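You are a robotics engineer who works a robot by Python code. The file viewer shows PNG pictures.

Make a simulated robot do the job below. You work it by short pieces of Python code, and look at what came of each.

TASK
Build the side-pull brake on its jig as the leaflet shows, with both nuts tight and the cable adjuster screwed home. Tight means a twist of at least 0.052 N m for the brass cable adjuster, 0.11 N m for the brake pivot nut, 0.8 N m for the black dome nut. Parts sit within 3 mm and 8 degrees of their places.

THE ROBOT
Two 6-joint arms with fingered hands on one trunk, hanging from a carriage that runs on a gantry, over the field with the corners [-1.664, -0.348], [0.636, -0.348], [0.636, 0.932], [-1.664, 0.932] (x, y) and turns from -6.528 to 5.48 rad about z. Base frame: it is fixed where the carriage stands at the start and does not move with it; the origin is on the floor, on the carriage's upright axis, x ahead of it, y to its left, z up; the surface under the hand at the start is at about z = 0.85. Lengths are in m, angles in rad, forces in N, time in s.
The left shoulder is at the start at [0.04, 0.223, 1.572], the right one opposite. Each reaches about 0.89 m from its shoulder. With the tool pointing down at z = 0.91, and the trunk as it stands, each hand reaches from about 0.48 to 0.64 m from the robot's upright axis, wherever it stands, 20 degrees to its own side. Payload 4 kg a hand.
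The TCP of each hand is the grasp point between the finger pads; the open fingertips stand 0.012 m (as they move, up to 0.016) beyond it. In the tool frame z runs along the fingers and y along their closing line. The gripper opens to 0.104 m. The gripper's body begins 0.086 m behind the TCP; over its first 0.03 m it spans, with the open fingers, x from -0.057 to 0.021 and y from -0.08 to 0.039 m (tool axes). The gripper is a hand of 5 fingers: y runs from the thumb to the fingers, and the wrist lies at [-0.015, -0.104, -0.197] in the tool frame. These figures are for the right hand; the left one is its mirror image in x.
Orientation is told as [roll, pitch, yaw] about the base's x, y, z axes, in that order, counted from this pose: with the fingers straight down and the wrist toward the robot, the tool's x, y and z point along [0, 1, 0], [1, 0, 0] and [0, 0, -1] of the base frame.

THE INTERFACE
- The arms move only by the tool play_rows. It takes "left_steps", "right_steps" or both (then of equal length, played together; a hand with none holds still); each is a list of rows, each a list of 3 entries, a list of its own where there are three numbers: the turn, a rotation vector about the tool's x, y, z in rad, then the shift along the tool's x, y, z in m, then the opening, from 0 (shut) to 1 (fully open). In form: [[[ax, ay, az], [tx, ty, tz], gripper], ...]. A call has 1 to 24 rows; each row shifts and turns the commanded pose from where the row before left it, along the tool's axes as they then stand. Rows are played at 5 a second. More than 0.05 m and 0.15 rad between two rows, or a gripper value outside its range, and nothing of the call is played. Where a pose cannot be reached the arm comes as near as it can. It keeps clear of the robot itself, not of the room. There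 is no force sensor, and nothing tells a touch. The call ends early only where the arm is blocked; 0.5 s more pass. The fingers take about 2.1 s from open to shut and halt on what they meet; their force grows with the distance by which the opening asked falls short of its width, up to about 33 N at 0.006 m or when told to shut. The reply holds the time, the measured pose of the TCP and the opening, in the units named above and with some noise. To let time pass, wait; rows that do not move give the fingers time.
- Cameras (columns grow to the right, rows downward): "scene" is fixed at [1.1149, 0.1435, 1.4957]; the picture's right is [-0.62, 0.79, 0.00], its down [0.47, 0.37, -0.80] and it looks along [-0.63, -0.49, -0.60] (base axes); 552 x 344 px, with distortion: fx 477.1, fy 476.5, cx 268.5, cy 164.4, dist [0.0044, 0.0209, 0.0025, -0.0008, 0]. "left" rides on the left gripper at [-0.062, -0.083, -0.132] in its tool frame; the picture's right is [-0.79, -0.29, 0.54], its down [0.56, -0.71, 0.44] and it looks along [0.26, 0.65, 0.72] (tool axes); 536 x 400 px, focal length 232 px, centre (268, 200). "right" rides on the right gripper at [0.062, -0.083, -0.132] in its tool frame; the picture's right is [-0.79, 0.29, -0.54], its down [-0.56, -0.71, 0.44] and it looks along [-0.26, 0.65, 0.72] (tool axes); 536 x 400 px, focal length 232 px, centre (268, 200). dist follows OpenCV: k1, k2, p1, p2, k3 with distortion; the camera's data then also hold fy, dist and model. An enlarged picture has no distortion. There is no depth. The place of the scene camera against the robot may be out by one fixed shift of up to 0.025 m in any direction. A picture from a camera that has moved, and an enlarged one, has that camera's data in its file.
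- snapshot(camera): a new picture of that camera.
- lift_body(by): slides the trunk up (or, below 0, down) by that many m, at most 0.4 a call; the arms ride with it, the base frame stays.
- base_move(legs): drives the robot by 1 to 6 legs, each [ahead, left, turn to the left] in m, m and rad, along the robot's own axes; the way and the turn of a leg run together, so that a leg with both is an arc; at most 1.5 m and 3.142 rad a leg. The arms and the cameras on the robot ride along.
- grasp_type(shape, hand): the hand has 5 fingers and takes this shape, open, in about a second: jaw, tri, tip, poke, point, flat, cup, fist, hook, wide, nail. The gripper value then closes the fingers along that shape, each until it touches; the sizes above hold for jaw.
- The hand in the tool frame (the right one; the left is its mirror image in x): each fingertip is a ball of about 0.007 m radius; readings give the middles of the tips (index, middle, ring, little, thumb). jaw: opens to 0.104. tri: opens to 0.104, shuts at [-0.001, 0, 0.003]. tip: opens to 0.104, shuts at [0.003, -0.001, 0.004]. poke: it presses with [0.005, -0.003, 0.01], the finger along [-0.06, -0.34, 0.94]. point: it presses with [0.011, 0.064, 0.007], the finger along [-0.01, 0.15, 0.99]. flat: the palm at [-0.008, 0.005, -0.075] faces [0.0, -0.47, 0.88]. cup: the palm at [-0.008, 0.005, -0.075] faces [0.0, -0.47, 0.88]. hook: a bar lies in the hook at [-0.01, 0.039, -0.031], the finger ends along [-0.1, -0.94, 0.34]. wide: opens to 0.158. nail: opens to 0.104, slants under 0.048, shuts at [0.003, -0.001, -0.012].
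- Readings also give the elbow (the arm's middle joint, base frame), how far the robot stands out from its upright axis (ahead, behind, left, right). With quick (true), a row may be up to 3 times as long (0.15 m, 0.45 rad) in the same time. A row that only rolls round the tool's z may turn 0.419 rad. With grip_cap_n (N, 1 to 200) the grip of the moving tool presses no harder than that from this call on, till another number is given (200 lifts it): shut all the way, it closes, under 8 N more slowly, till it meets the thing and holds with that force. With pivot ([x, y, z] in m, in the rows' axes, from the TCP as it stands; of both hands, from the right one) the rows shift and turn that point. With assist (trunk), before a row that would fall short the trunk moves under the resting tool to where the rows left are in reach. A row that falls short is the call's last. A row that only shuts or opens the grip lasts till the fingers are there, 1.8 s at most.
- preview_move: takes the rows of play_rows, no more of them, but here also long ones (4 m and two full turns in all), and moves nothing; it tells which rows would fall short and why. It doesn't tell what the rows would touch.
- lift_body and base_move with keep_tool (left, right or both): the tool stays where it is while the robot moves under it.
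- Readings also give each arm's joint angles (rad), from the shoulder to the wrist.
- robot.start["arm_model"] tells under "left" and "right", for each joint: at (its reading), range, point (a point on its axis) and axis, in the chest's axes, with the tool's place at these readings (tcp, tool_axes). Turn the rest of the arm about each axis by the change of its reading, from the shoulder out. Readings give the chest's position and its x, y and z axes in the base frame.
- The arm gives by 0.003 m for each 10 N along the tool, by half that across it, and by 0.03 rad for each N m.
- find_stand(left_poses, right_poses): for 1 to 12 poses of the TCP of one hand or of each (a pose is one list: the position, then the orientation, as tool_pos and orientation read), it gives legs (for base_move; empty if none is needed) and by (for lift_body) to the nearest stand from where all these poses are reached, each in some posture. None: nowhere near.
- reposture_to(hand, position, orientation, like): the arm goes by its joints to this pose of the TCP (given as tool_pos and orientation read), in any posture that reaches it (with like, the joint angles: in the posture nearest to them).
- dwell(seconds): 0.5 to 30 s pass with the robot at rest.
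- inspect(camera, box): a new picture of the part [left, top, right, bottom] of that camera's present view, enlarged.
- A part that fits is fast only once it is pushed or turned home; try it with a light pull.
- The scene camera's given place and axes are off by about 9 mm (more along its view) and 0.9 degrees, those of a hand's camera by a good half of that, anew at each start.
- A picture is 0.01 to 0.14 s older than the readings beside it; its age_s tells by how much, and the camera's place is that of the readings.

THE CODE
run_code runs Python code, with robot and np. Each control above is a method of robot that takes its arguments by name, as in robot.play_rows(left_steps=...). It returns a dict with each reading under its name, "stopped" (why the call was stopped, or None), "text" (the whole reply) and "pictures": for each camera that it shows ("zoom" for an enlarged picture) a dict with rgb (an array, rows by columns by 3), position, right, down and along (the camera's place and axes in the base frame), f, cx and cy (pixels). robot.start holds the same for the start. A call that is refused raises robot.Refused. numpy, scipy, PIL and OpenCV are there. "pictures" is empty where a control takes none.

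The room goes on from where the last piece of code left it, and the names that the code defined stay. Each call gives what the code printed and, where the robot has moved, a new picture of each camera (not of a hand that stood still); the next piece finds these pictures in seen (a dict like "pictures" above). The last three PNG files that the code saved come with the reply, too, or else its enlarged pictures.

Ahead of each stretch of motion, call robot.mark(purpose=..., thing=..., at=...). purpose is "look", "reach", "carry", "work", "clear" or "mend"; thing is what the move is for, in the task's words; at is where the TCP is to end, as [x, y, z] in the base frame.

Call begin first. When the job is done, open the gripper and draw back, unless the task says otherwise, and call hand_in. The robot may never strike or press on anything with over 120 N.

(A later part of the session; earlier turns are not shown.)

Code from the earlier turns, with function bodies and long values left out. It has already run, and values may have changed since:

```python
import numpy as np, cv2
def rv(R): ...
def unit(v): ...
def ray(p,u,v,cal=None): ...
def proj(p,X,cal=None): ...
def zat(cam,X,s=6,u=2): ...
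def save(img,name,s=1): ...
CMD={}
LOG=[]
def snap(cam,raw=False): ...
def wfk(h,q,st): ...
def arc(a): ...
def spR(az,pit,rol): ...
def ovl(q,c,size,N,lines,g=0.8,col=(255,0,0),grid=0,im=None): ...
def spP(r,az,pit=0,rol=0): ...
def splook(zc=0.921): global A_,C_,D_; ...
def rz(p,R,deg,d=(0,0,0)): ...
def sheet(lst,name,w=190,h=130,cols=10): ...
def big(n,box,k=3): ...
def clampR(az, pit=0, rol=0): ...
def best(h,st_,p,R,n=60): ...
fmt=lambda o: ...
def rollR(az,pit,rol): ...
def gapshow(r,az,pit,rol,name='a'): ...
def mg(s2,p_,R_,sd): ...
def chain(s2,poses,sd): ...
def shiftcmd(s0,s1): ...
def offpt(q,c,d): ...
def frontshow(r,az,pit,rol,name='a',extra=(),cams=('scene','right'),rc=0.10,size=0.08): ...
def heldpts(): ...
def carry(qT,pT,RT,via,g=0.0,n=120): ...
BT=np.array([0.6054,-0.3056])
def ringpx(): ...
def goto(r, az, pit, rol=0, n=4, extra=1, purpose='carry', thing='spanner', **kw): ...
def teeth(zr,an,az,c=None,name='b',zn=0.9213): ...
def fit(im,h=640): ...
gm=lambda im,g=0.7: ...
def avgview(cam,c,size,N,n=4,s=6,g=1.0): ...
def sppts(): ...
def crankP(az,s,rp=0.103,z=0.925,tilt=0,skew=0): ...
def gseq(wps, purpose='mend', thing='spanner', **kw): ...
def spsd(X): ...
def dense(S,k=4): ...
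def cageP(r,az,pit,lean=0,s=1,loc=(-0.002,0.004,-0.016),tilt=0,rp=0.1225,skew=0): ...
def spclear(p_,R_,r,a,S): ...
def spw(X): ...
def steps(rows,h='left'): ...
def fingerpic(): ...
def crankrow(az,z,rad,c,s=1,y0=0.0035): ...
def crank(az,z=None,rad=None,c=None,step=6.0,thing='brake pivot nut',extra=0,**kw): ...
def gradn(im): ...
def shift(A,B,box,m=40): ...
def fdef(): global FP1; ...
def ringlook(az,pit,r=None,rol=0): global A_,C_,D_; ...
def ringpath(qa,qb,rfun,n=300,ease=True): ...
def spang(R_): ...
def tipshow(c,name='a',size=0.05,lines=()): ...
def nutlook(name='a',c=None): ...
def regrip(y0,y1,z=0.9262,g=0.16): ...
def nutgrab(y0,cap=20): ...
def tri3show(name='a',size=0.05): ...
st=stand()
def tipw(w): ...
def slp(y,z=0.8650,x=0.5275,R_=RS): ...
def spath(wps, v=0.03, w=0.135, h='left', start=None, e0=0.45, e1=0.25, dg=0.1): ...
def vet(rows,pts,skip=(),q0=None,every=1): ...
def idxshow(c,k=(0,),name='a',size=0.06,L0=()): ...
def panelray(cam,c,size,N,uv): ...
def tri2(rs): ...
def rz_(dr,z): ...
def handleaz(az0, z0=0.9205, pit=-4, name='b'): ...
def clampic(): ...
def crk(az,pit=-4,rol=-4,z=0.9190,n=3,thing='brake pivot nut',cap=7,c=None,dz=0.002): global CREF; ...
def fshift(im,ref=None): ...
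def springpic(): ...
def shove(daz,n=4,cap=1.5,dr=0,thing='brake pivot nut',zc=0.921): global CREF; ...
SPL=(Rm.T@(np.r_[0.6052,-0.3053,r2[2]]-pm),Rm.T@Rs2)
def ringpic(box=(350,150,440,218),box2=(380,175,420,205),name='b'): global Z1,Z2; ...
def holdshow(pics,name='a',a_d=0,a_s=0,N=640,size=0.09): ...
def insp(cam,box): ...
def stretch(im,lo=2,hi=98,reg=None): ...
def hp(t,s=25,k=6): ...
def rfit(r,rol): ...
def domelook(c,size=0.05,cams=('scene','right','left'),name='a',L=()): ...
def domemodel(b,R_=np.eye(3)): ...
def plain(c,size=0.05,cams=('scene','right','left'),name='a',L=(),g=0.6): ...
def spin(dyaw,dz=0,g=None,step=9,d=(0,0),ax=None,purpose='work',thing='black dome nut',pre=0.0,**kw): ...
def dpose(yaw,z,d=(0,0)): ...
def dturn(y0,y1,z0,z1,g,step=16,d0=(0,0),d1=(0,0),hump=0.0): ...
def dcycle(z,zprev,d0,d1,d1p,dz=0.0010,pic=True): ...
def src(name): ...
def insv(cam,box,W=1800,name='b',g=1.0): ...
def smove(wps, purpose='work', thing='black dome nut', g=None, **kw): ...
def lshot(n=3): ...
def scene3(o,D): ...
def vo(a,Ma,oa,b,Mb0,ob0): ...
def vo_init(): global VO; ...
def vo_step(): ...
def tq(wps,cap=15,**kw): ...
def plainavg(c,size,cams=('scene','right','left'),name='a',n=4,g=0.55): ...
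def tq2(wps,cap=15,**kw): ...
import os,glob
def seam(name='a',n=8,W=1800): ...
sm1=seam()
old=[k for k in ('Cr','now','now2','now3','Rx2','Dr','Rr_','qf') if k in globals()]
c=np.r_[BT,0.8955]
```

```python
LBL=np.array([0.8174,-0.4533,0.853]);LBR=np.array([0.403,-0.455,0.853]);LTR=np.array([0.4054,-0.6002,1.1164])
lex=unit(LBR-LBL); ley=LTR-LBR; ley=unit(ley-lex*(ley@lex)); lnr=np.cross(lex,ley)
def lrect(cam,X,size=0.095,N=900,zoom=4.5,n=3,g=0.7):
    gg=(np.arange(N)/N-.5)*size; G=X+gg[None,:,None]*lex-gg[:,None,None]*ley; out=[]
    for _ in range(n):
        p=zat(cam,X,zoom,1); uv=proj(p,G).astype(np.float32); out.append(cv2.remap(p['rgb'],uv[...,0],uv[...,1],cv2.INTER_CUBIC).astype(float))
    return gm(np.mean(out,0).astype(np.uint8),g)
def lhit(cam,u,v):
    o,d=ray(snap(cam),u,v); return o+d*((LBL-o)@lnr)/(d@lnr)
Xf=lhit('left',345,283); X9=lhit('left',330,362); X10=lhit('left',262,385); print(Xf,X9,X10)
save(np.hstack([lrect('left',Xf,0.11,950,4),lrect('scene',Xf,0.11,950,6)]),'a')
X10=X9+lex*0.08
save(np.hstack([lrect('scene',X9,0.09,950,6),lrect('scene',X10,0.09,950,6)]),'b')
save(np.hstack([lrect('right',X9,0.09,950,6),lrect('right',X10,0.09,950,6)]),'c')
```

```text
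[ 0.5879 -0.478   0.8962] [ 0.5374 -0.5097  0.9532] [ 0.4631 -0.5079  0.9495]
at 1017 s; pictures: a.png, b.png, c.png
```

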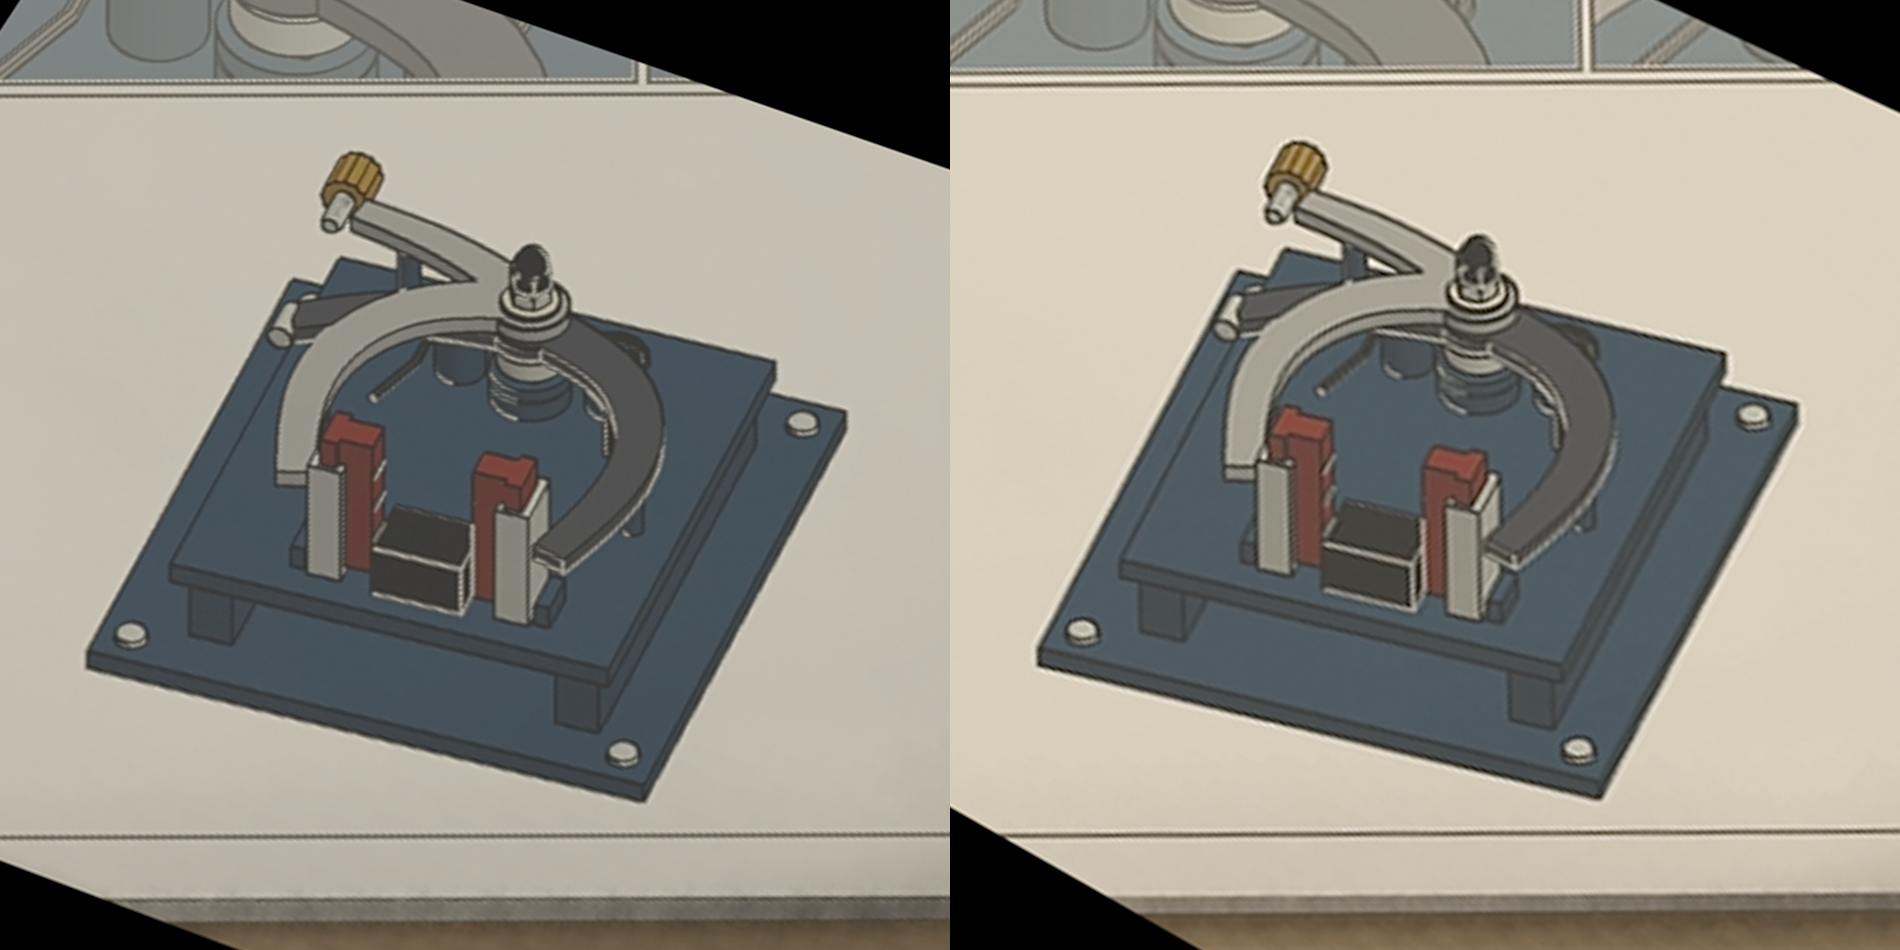

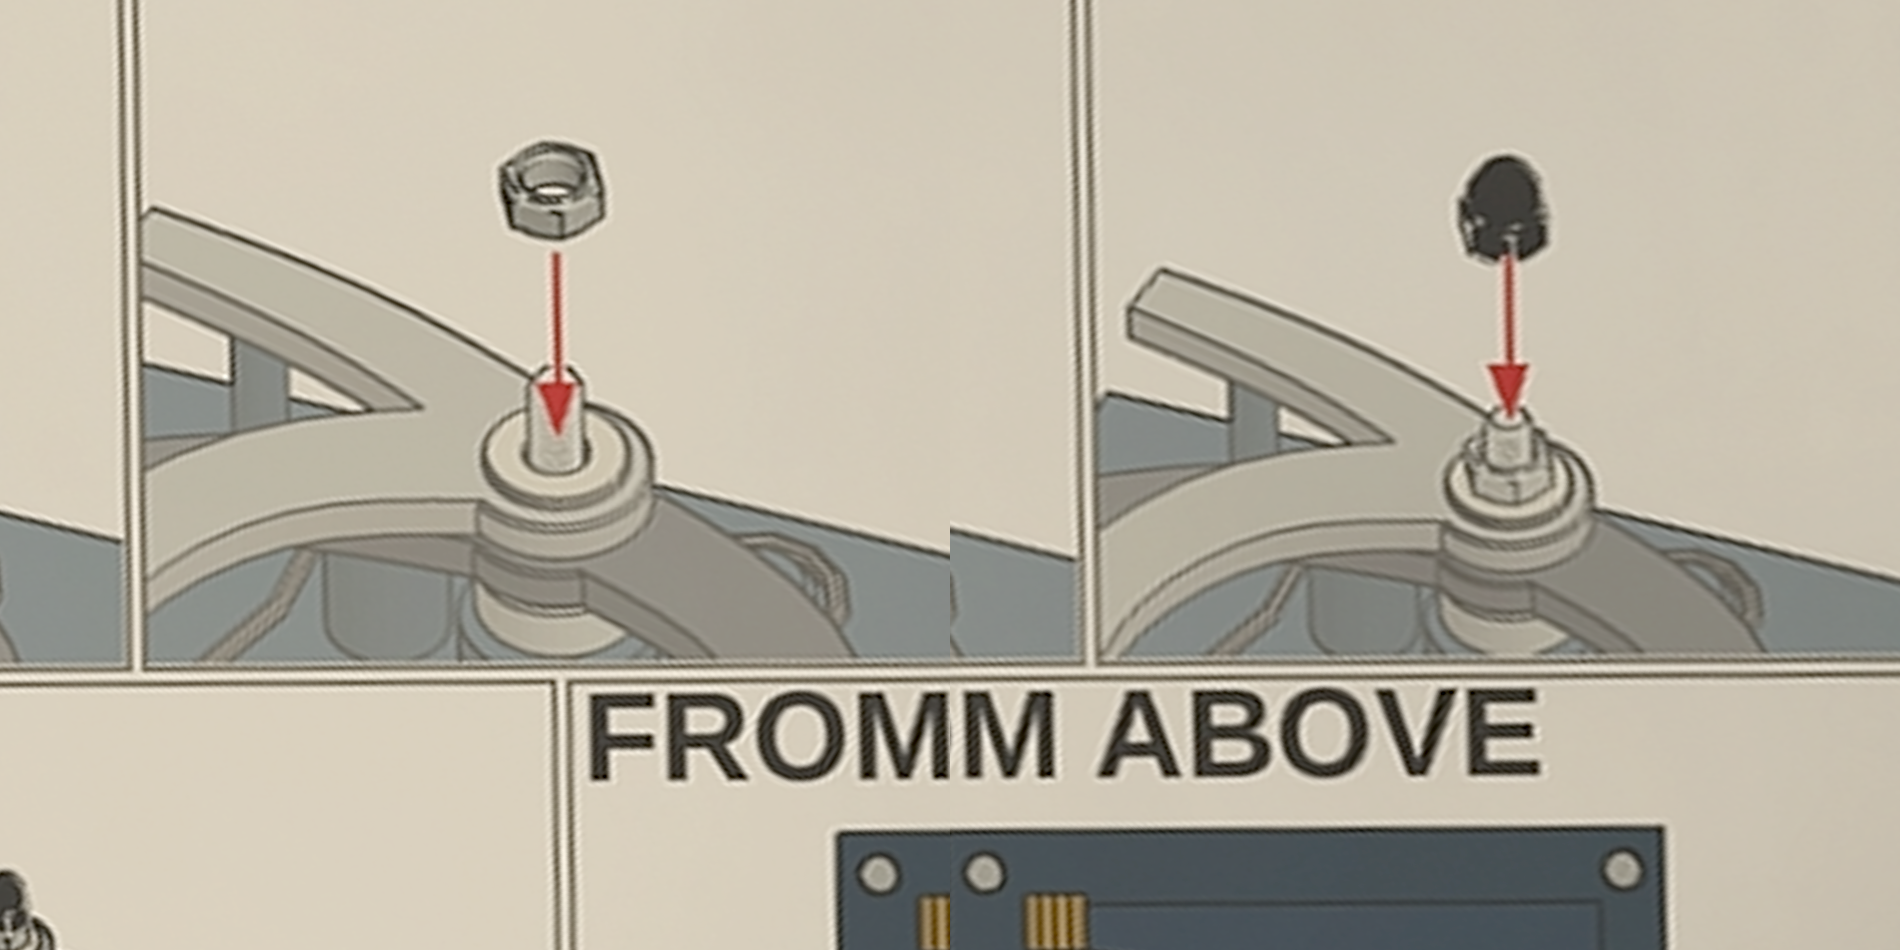

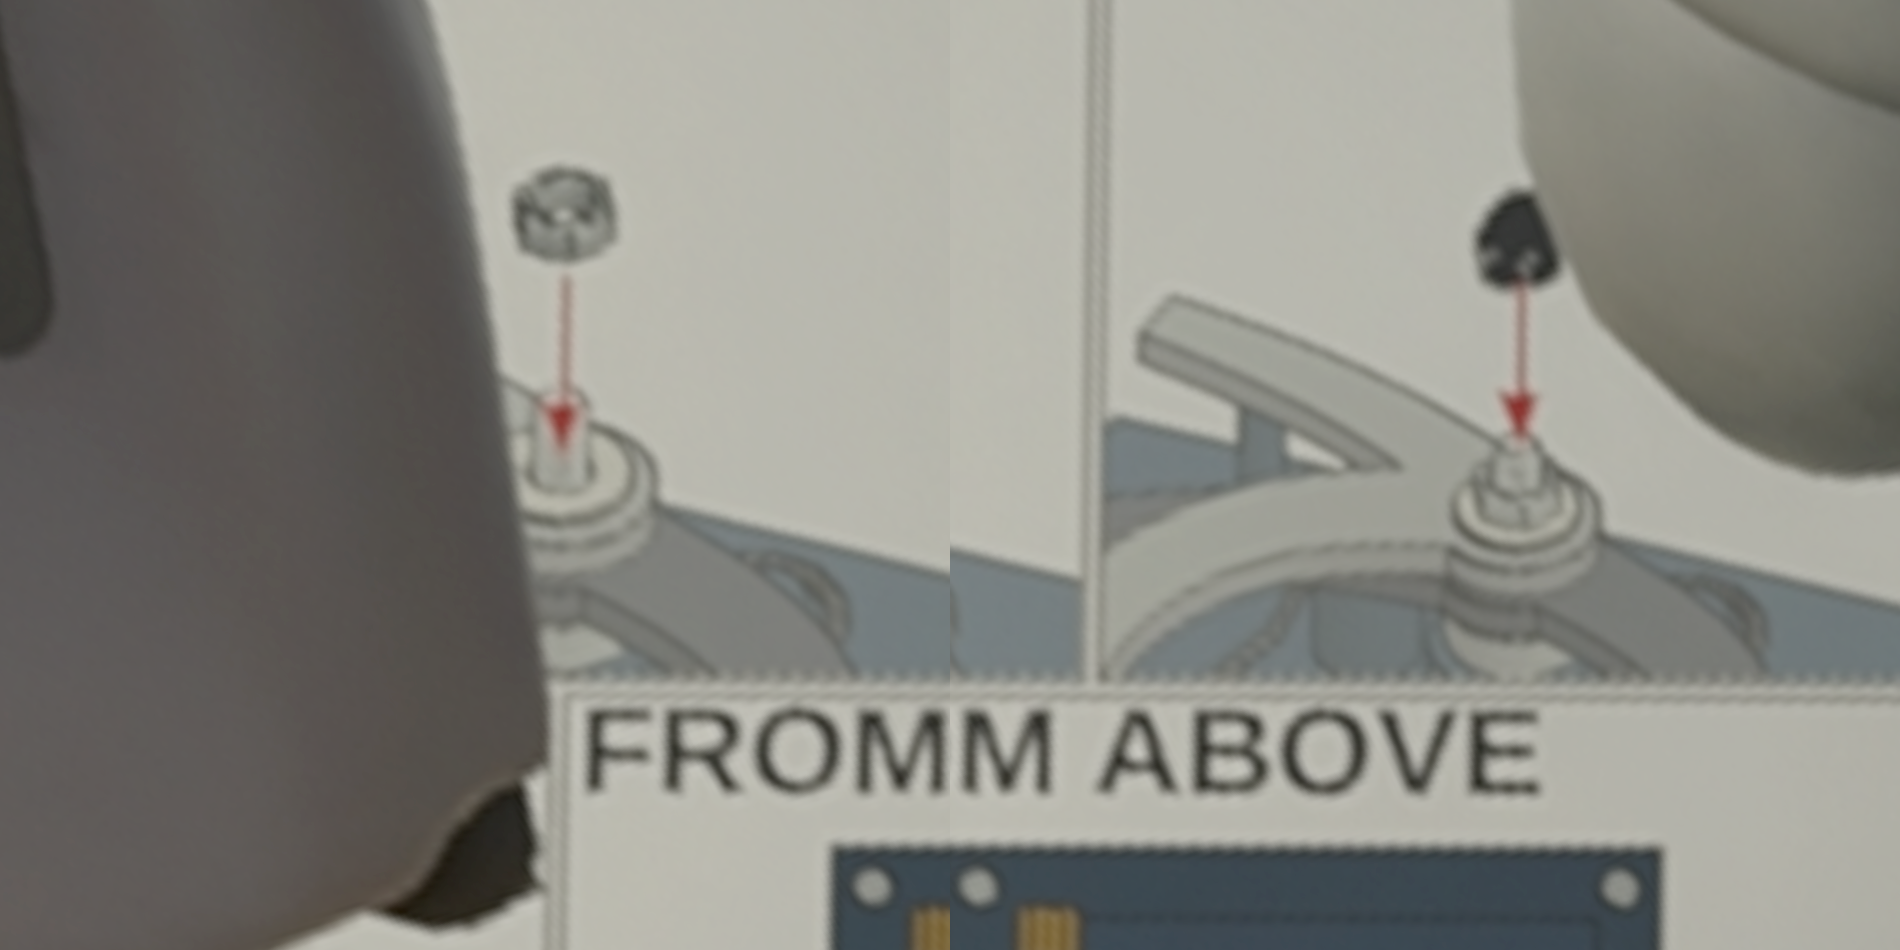

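```python
c=np.r_[BT,0.908]; L_=[]
for k,v in list(globals().items()):
    if isinstance(v,dict) and 'rgb' in v and 'cam' in v and v['position'][2]<0.95:
        u=proj(v,np.array([c+[0,0,0.019],c-[0,0,0.016]])); H,W=v['rgb'].shape[:2]
        if (u[:,0]>20).all() and (u[:,0]<W-20).all() and (u[:,1]>0).all() and (u[:,1]<H).all(): L_.append(k)
print(L_)
ims=[]
for k in L_:
    v=globals()[k]
    if v['cam']=='scene' or v['f']<1300: continue
    im=ovl(v,c,0.05,760,[],g=0.6)[:,190:570].copy(); cv2.putText(im,k,(10,30),0,1,(255,255,0),2); ims.append(im)
im=ovl(zat('right',c,6,2),c,0.05,760,[],g=0.6)[:,190:570].copy(); cv2.putText(im,'NOW',(10,30),0,1,(255,255,0),2); ims.append(im)
print(len(ims))
while len(ims)%10: ims.append(ims[0]*0)
for j,nm in zip(range(0,len(ims),10),'abc'): save(np.vstack([np.hstack(ims[j:j+5]),np.hstack(ims[j+5:j+10])]),nm)
```

```text
['Lt', 'L', 'RO', 'ROf', 'Lq', 'C_', 'qr', 'D_', 'R__', 'FROZ0', 'qf', 'Rr_', 'Cr', 'now', 'Rx2', 'now2', 'now3']
17
at 1017 s; pictures: a.png, b.png
```

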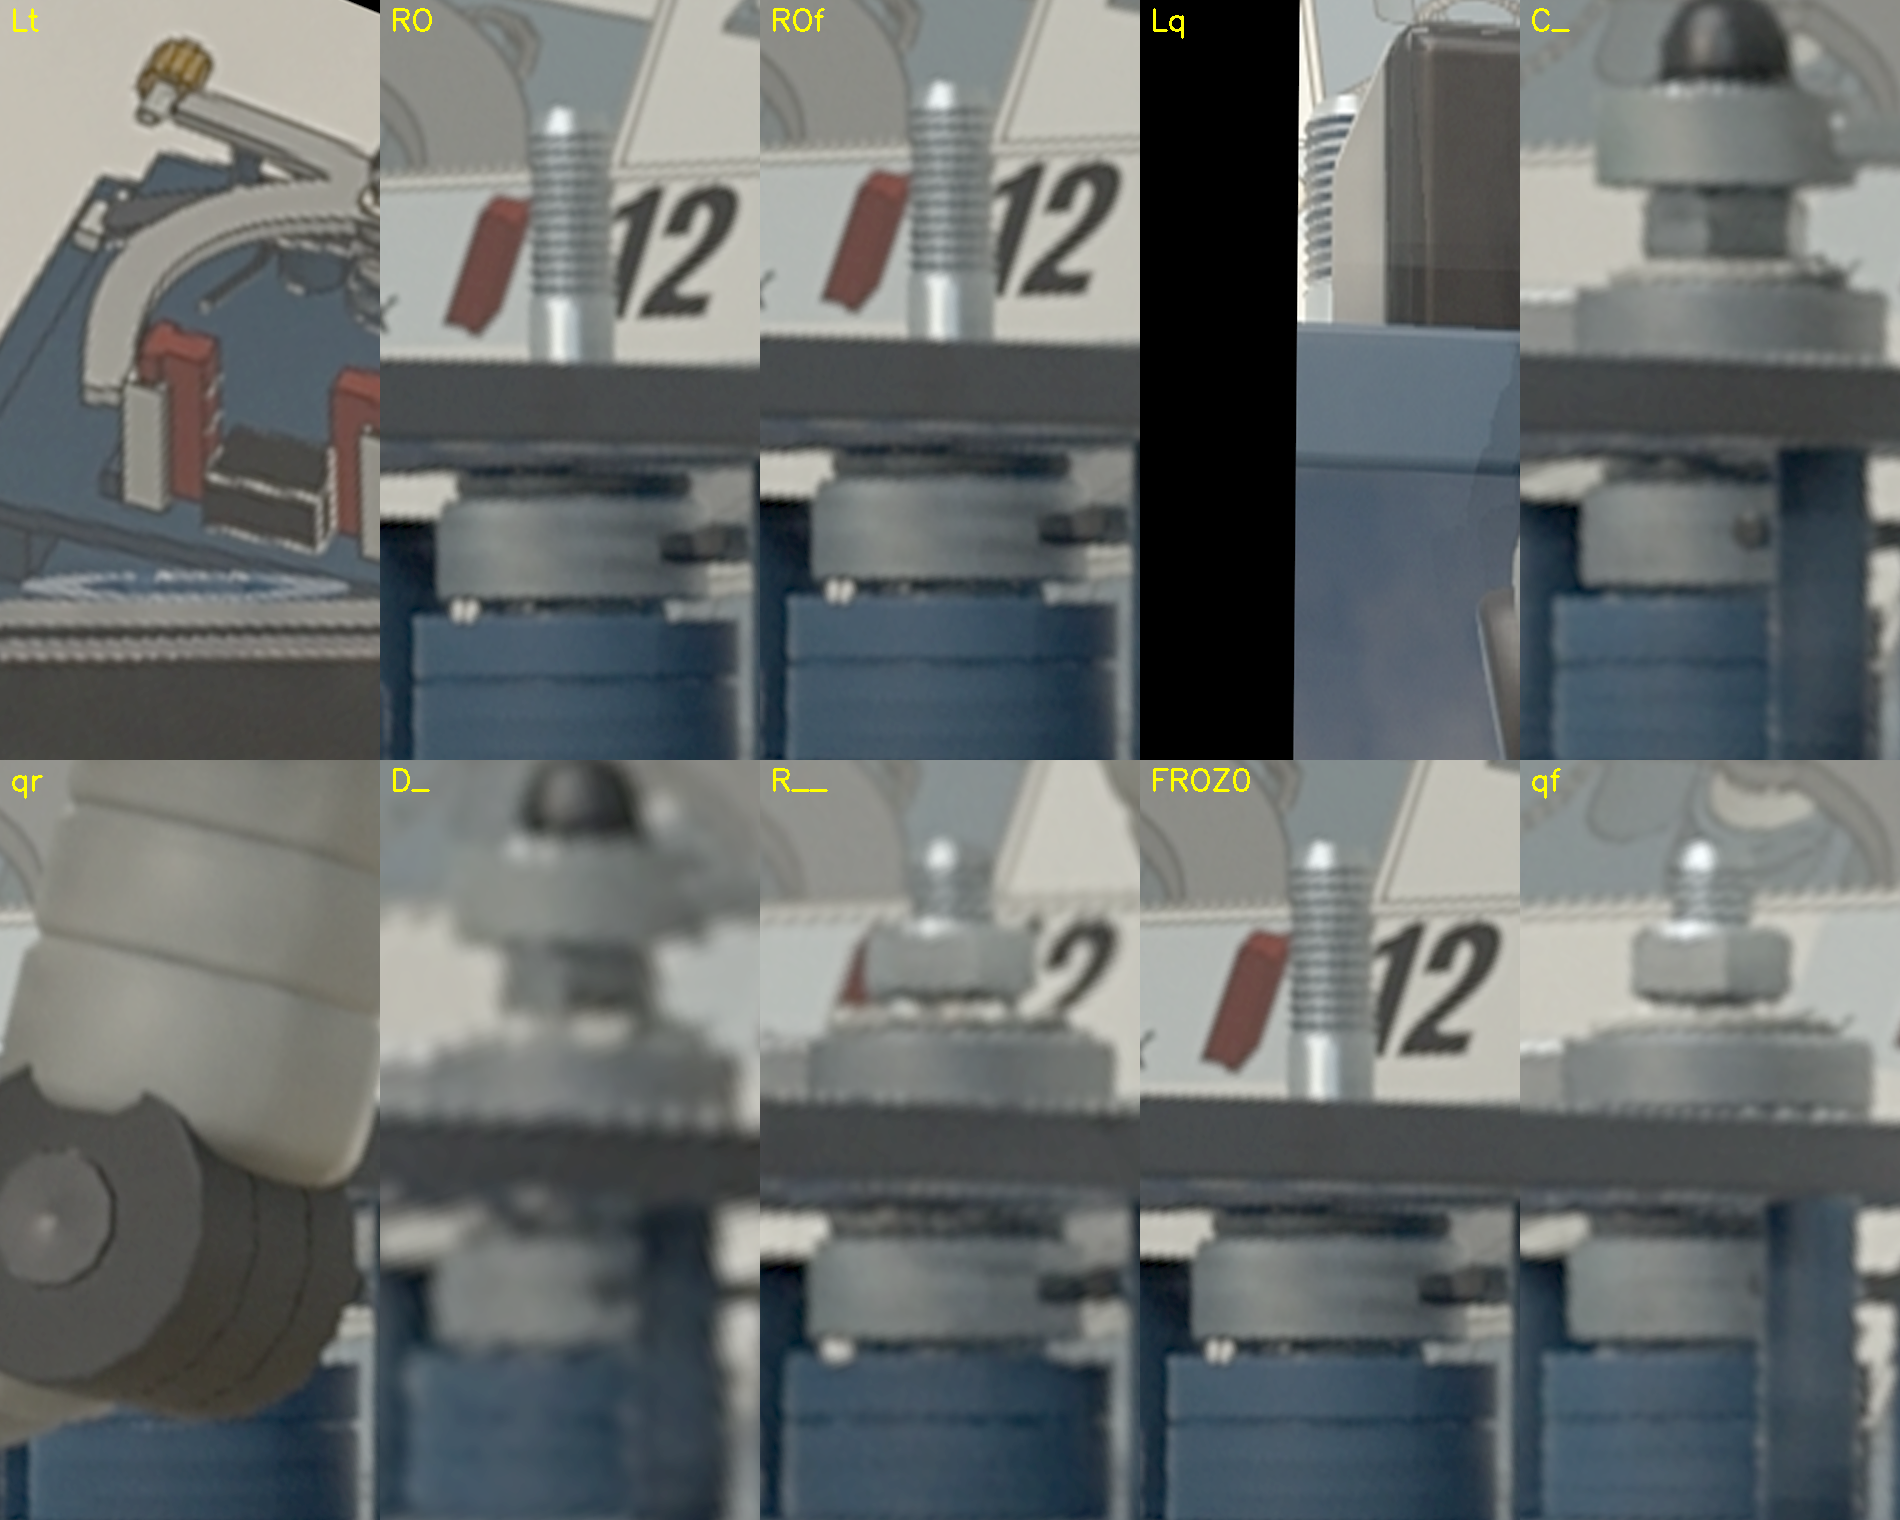

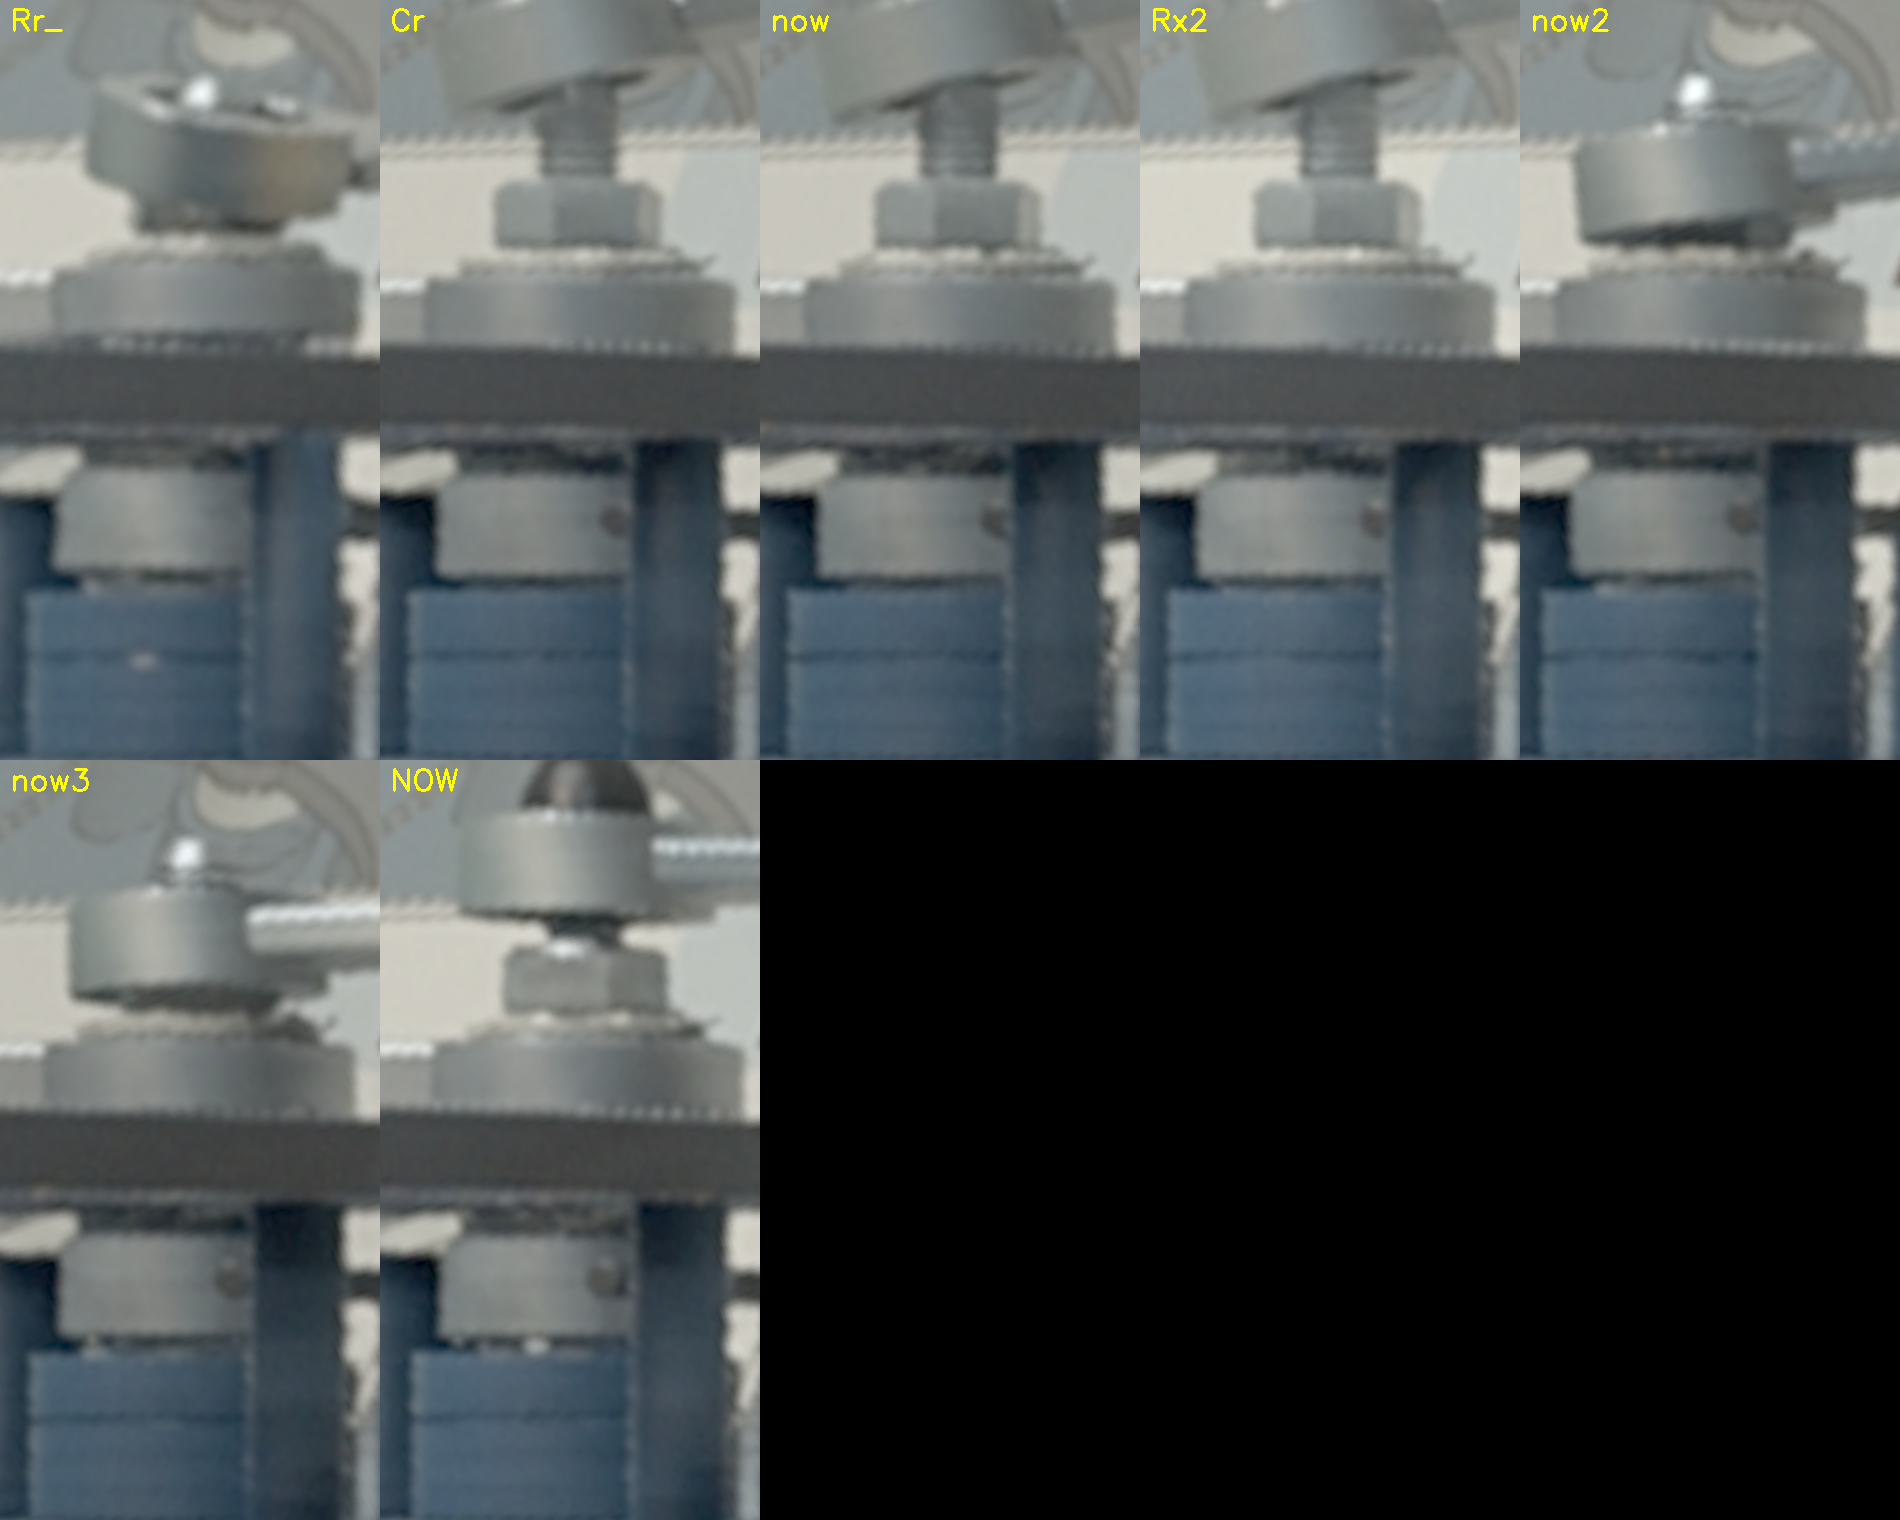

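```python
from PIL import Image
fs=sorted(glob.glob('*_*.png'),key=lambda s:int(s.split('_')[0]) if s.split('_')[0].isdigit() else -1)
print(len(fs),fs[-3:]); im=Image.open([f for f in fs if 'zoom' in f][-1]); print(im.info)
print([f for f in fs if 'zoom' not in f and int(f.split('_')[0] if f.split('_')[0].isdigit() else 0)>4590][:120])
```

```text
0 []
Traceback (most recent call last):
  File "code611", line 3, in <module>
    print(len(fs),fs[-3:]); im=Image.open([f for f in fs if 'zoom' in f][-1]); print(im.info)
                                          ~~~~~~~~~~~~~~~~~~~~~~~~~~~~~~^^^^
IndexError: list index out of range
at 1017 s; pictures: none, as the robot has not moved
```

```python
src('camtool'); src('rmeas'); src('wfk'); src('fixpose')
r=robot.snapshot(camera='left'); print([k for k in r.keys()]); 
for i in range(5):
    r=robot.snapshot(camera='left'); print(r.get('left_tool_pos'),r.get('left_joint angles'),np.round(r['pictures']['left']['position'],5))
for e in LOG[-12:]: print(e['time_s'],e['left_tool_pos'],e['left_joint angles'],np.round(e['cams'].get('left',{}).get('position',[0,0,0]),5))
```

```text
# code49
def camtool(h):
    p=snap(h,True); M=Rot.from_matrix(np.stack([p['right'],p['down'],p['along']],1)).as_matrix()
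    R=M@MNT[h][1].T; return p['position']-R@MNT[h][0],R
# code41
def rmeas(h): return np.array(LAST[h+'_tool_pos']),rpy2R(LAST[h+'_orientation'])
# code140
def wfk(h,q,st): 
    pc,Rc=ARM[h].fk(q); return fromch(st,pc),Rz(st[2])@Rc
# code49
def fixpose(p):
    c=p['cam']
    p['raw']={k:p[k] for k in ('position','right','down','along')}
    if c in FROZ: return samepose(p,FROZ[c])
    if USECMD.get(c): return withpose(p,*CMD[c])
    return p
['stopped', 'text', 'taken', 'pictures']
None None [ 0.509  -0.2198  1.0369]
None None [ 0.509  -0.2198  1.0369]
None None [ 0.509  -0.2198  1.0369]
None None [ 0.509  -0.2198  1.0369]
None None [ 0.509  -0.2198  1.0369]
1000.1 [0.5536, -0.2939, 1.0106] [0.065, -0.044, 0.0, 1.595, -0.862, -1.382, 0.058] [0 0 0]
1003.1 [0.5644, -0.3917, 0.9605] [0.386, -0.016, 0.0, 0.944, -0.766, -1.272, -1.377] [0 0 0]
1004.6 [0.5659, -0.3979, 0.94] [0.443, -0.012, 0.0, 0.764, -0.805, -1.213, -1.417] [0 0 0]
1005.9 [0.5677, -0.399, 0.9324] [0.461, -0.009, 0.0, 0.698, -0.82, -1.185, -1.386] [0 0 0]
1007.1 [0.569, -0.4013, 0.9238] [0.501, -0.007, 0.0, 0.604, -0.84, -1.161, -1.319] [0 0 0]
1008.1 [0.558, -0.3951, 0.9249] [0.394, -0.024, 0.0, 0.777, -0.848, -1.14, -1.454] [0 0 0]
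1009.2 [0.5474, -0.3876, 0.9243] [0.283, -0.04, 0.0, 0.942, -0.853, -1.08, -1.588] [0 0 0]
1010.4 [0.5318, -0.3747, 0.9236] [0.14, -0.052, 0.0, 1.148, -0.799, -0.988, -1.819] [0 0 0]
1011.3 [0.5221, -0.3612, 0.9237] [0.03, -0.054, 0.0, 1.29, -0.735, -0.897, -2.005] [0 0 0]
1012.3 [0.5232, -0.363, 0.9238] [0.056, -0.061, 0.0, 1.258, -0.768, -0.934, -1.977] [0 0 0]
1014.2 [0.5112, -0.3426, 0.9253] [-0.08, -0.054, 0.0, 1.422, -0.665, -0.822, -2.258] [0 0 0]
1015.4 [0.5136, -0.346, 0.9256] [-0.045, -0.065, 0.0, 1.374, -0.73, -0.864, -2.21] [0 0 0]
at 1017 s; pictures: none, as the robot has not moved
```

```python
rc_=CMD['left'][0]+CMD['left'][1]@SPL[0]
cm=[(249.8,0.3,-0.8,-10.5),(242.8,0.3,-0.8,-10.5),(234.8,0.3,-0.8,-10.5),(222.8,0.3,-1.8,-10.5),(212.8,0.3,-1.8,-10.5),(214.8,1.8,-1.8,-7.5),(200.8,3.3,-1.8,-4.5),(203.3,5.8,-1.8,0)]
def q6(e): a=e['left_joint angles']; return np.array(a[:2]+a[3:])
for e,(az,pit,rol,dz) in zip(LOG[-8:],cm):
    p,R=spP(rc_+[0,0,dz*0.001],az,pit,rol); F=spR(az,0,0); st_=list(st); pf,Rf_=wfk('left',q6(e),st)
    print(az,'rad/tan/z  reading',((np.array(e['left_tool_pos'])-p)*1000).round(1),' FK',((pf-p)*1000).round(1),'FK in handle axes',((pf-p)@F*1000).round(1),'rot',np.degrees(rv(Rf_@R.T)@F).round(2))
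```

```text
249.8 rad/tan/z  reading [2.7 1.4 2.8]  FK [2.9 1.2 3. ] FK in handle axes [-2.1  2.3  3. ] rot [ 0.2  -0.27 -0.1 ]
242.8 rad/tan/z  reading [2.8 2.5 3.9]  FK [3.6 2.4 2.8] FK in handle axes [-3.7  2.1  2.8] rot [ 0.1   0.33 -0.04]
234.8 rad/tan/z  reading [4.  2.7 3.3]  FK [3.3 1.8 2.6] FK in handle axes [-3.4  1.7  2.6] rot [ 0.17 -0.1  -0.11]
222.8 rad/tan/z  reading [4.  1.6 2.5]  FK [4.3 1.8 1.2] FK in handle axes [-4.4  1.6  1.2] rot [ 0.13  0.08 -0.07]
212.8 rad/tan/z  reading [4.8 1.2 2.6]  FK [4.1 1.3 0.9] FK in handle axes [-4.2  1.1  0.9] rot [ 0.05 -0.14  0.09]
214.8 rad/tan/z  reading [3.9 2.3 2.4]  FK [3.1 2.4 1.8] FK in handle axes [-4.  -0.2  1.8] rot [ 0.02 -0.07 -0.01]
200.8 rad/tan/z  reading [2.9 1.  3.5]  FK [2.8 0.7 2.9] FK in handle axes [-2.9  0.4  2.9] rot [0.22 0.13 0.17]
203.3 rad/tan/z  reading [3.3 1.5 3.6]  FK [2.6 0.7 3. ] FK in handle axes [-2.6  0.4  3. ] rot [0.1  0.02 0.1 ]
at 1017 s; pictures: none, as the robot has not moved
```

```python
save(lrect('scene',LBL+lex*0.207+ley*0.155,0.44,1300,1.6,n=1),'a')
Xp={k:LBL+lex*(0.207+(k-3)*0.0795)+ley*0.225 for k in (2,3,4,5)}
save(np.hstack([lrect('scene',Xp[3],0.09,950,6),lrect('scene',Xp[4],0.09,950,6)]),'b')
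```

```text
at 1017 s; pictures: a.png, b.png
```

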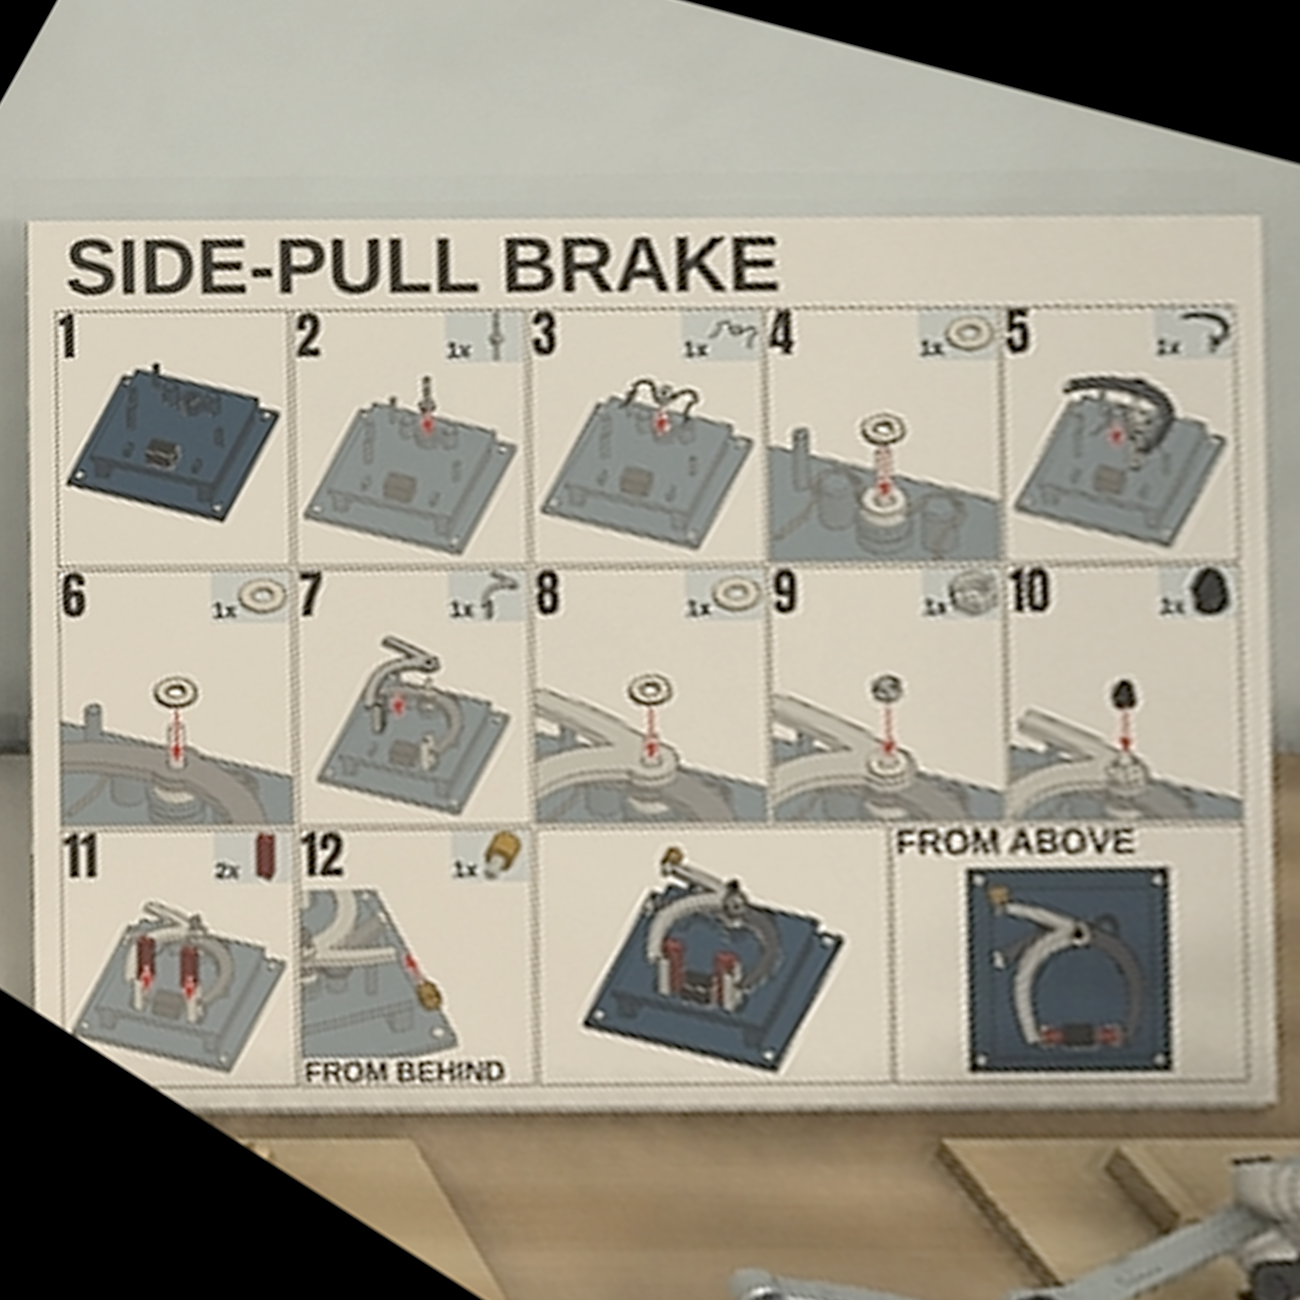

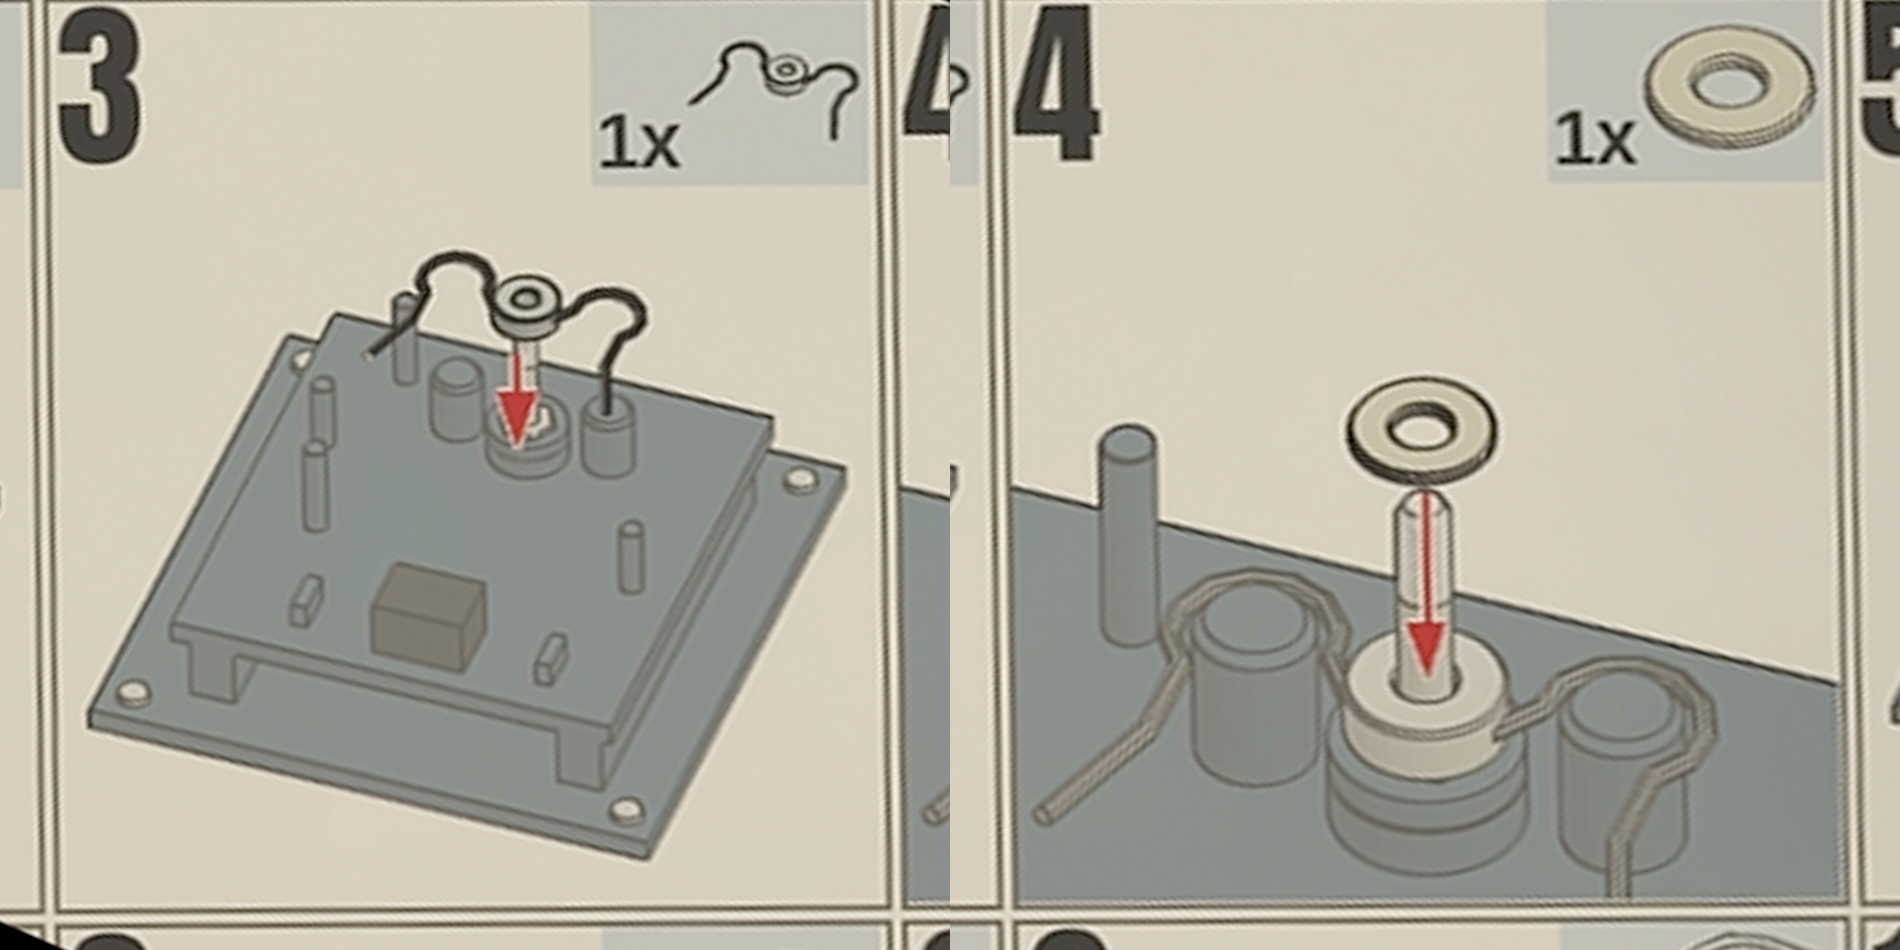

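```python
def sl3(zc=0.926,size=0.03): plainavg(np.r_[BT,zc],size,n=2)
smove([((0,0,1.0),-4,0.5,0,1),((0,0,2.0),-3,1.0,0,1),((0,0,3.0),-1,0.7,0,1),((0,0,0),0,0,0,1)],grip_cap_n=15)
r_,az,pit,rol=splook(zc=0.928)
```

```text
left t=1017.9 pos [ 0.5088 -0.3303  0.928 ] rpy [-38.1  76.5  69.7] w 0.0004 err mm [2.5 3.8 3.8] deg [-0.1  -0.22  0.12] q [-0.12 -0.06  1.47 -0.68 -0.81 -2.38] zc 1.474
pred [ 0.6044 -0.3052  0.943 ] 195.4 8.2 -1.6
at 1018 s; pictures: scene, left, a.png
```

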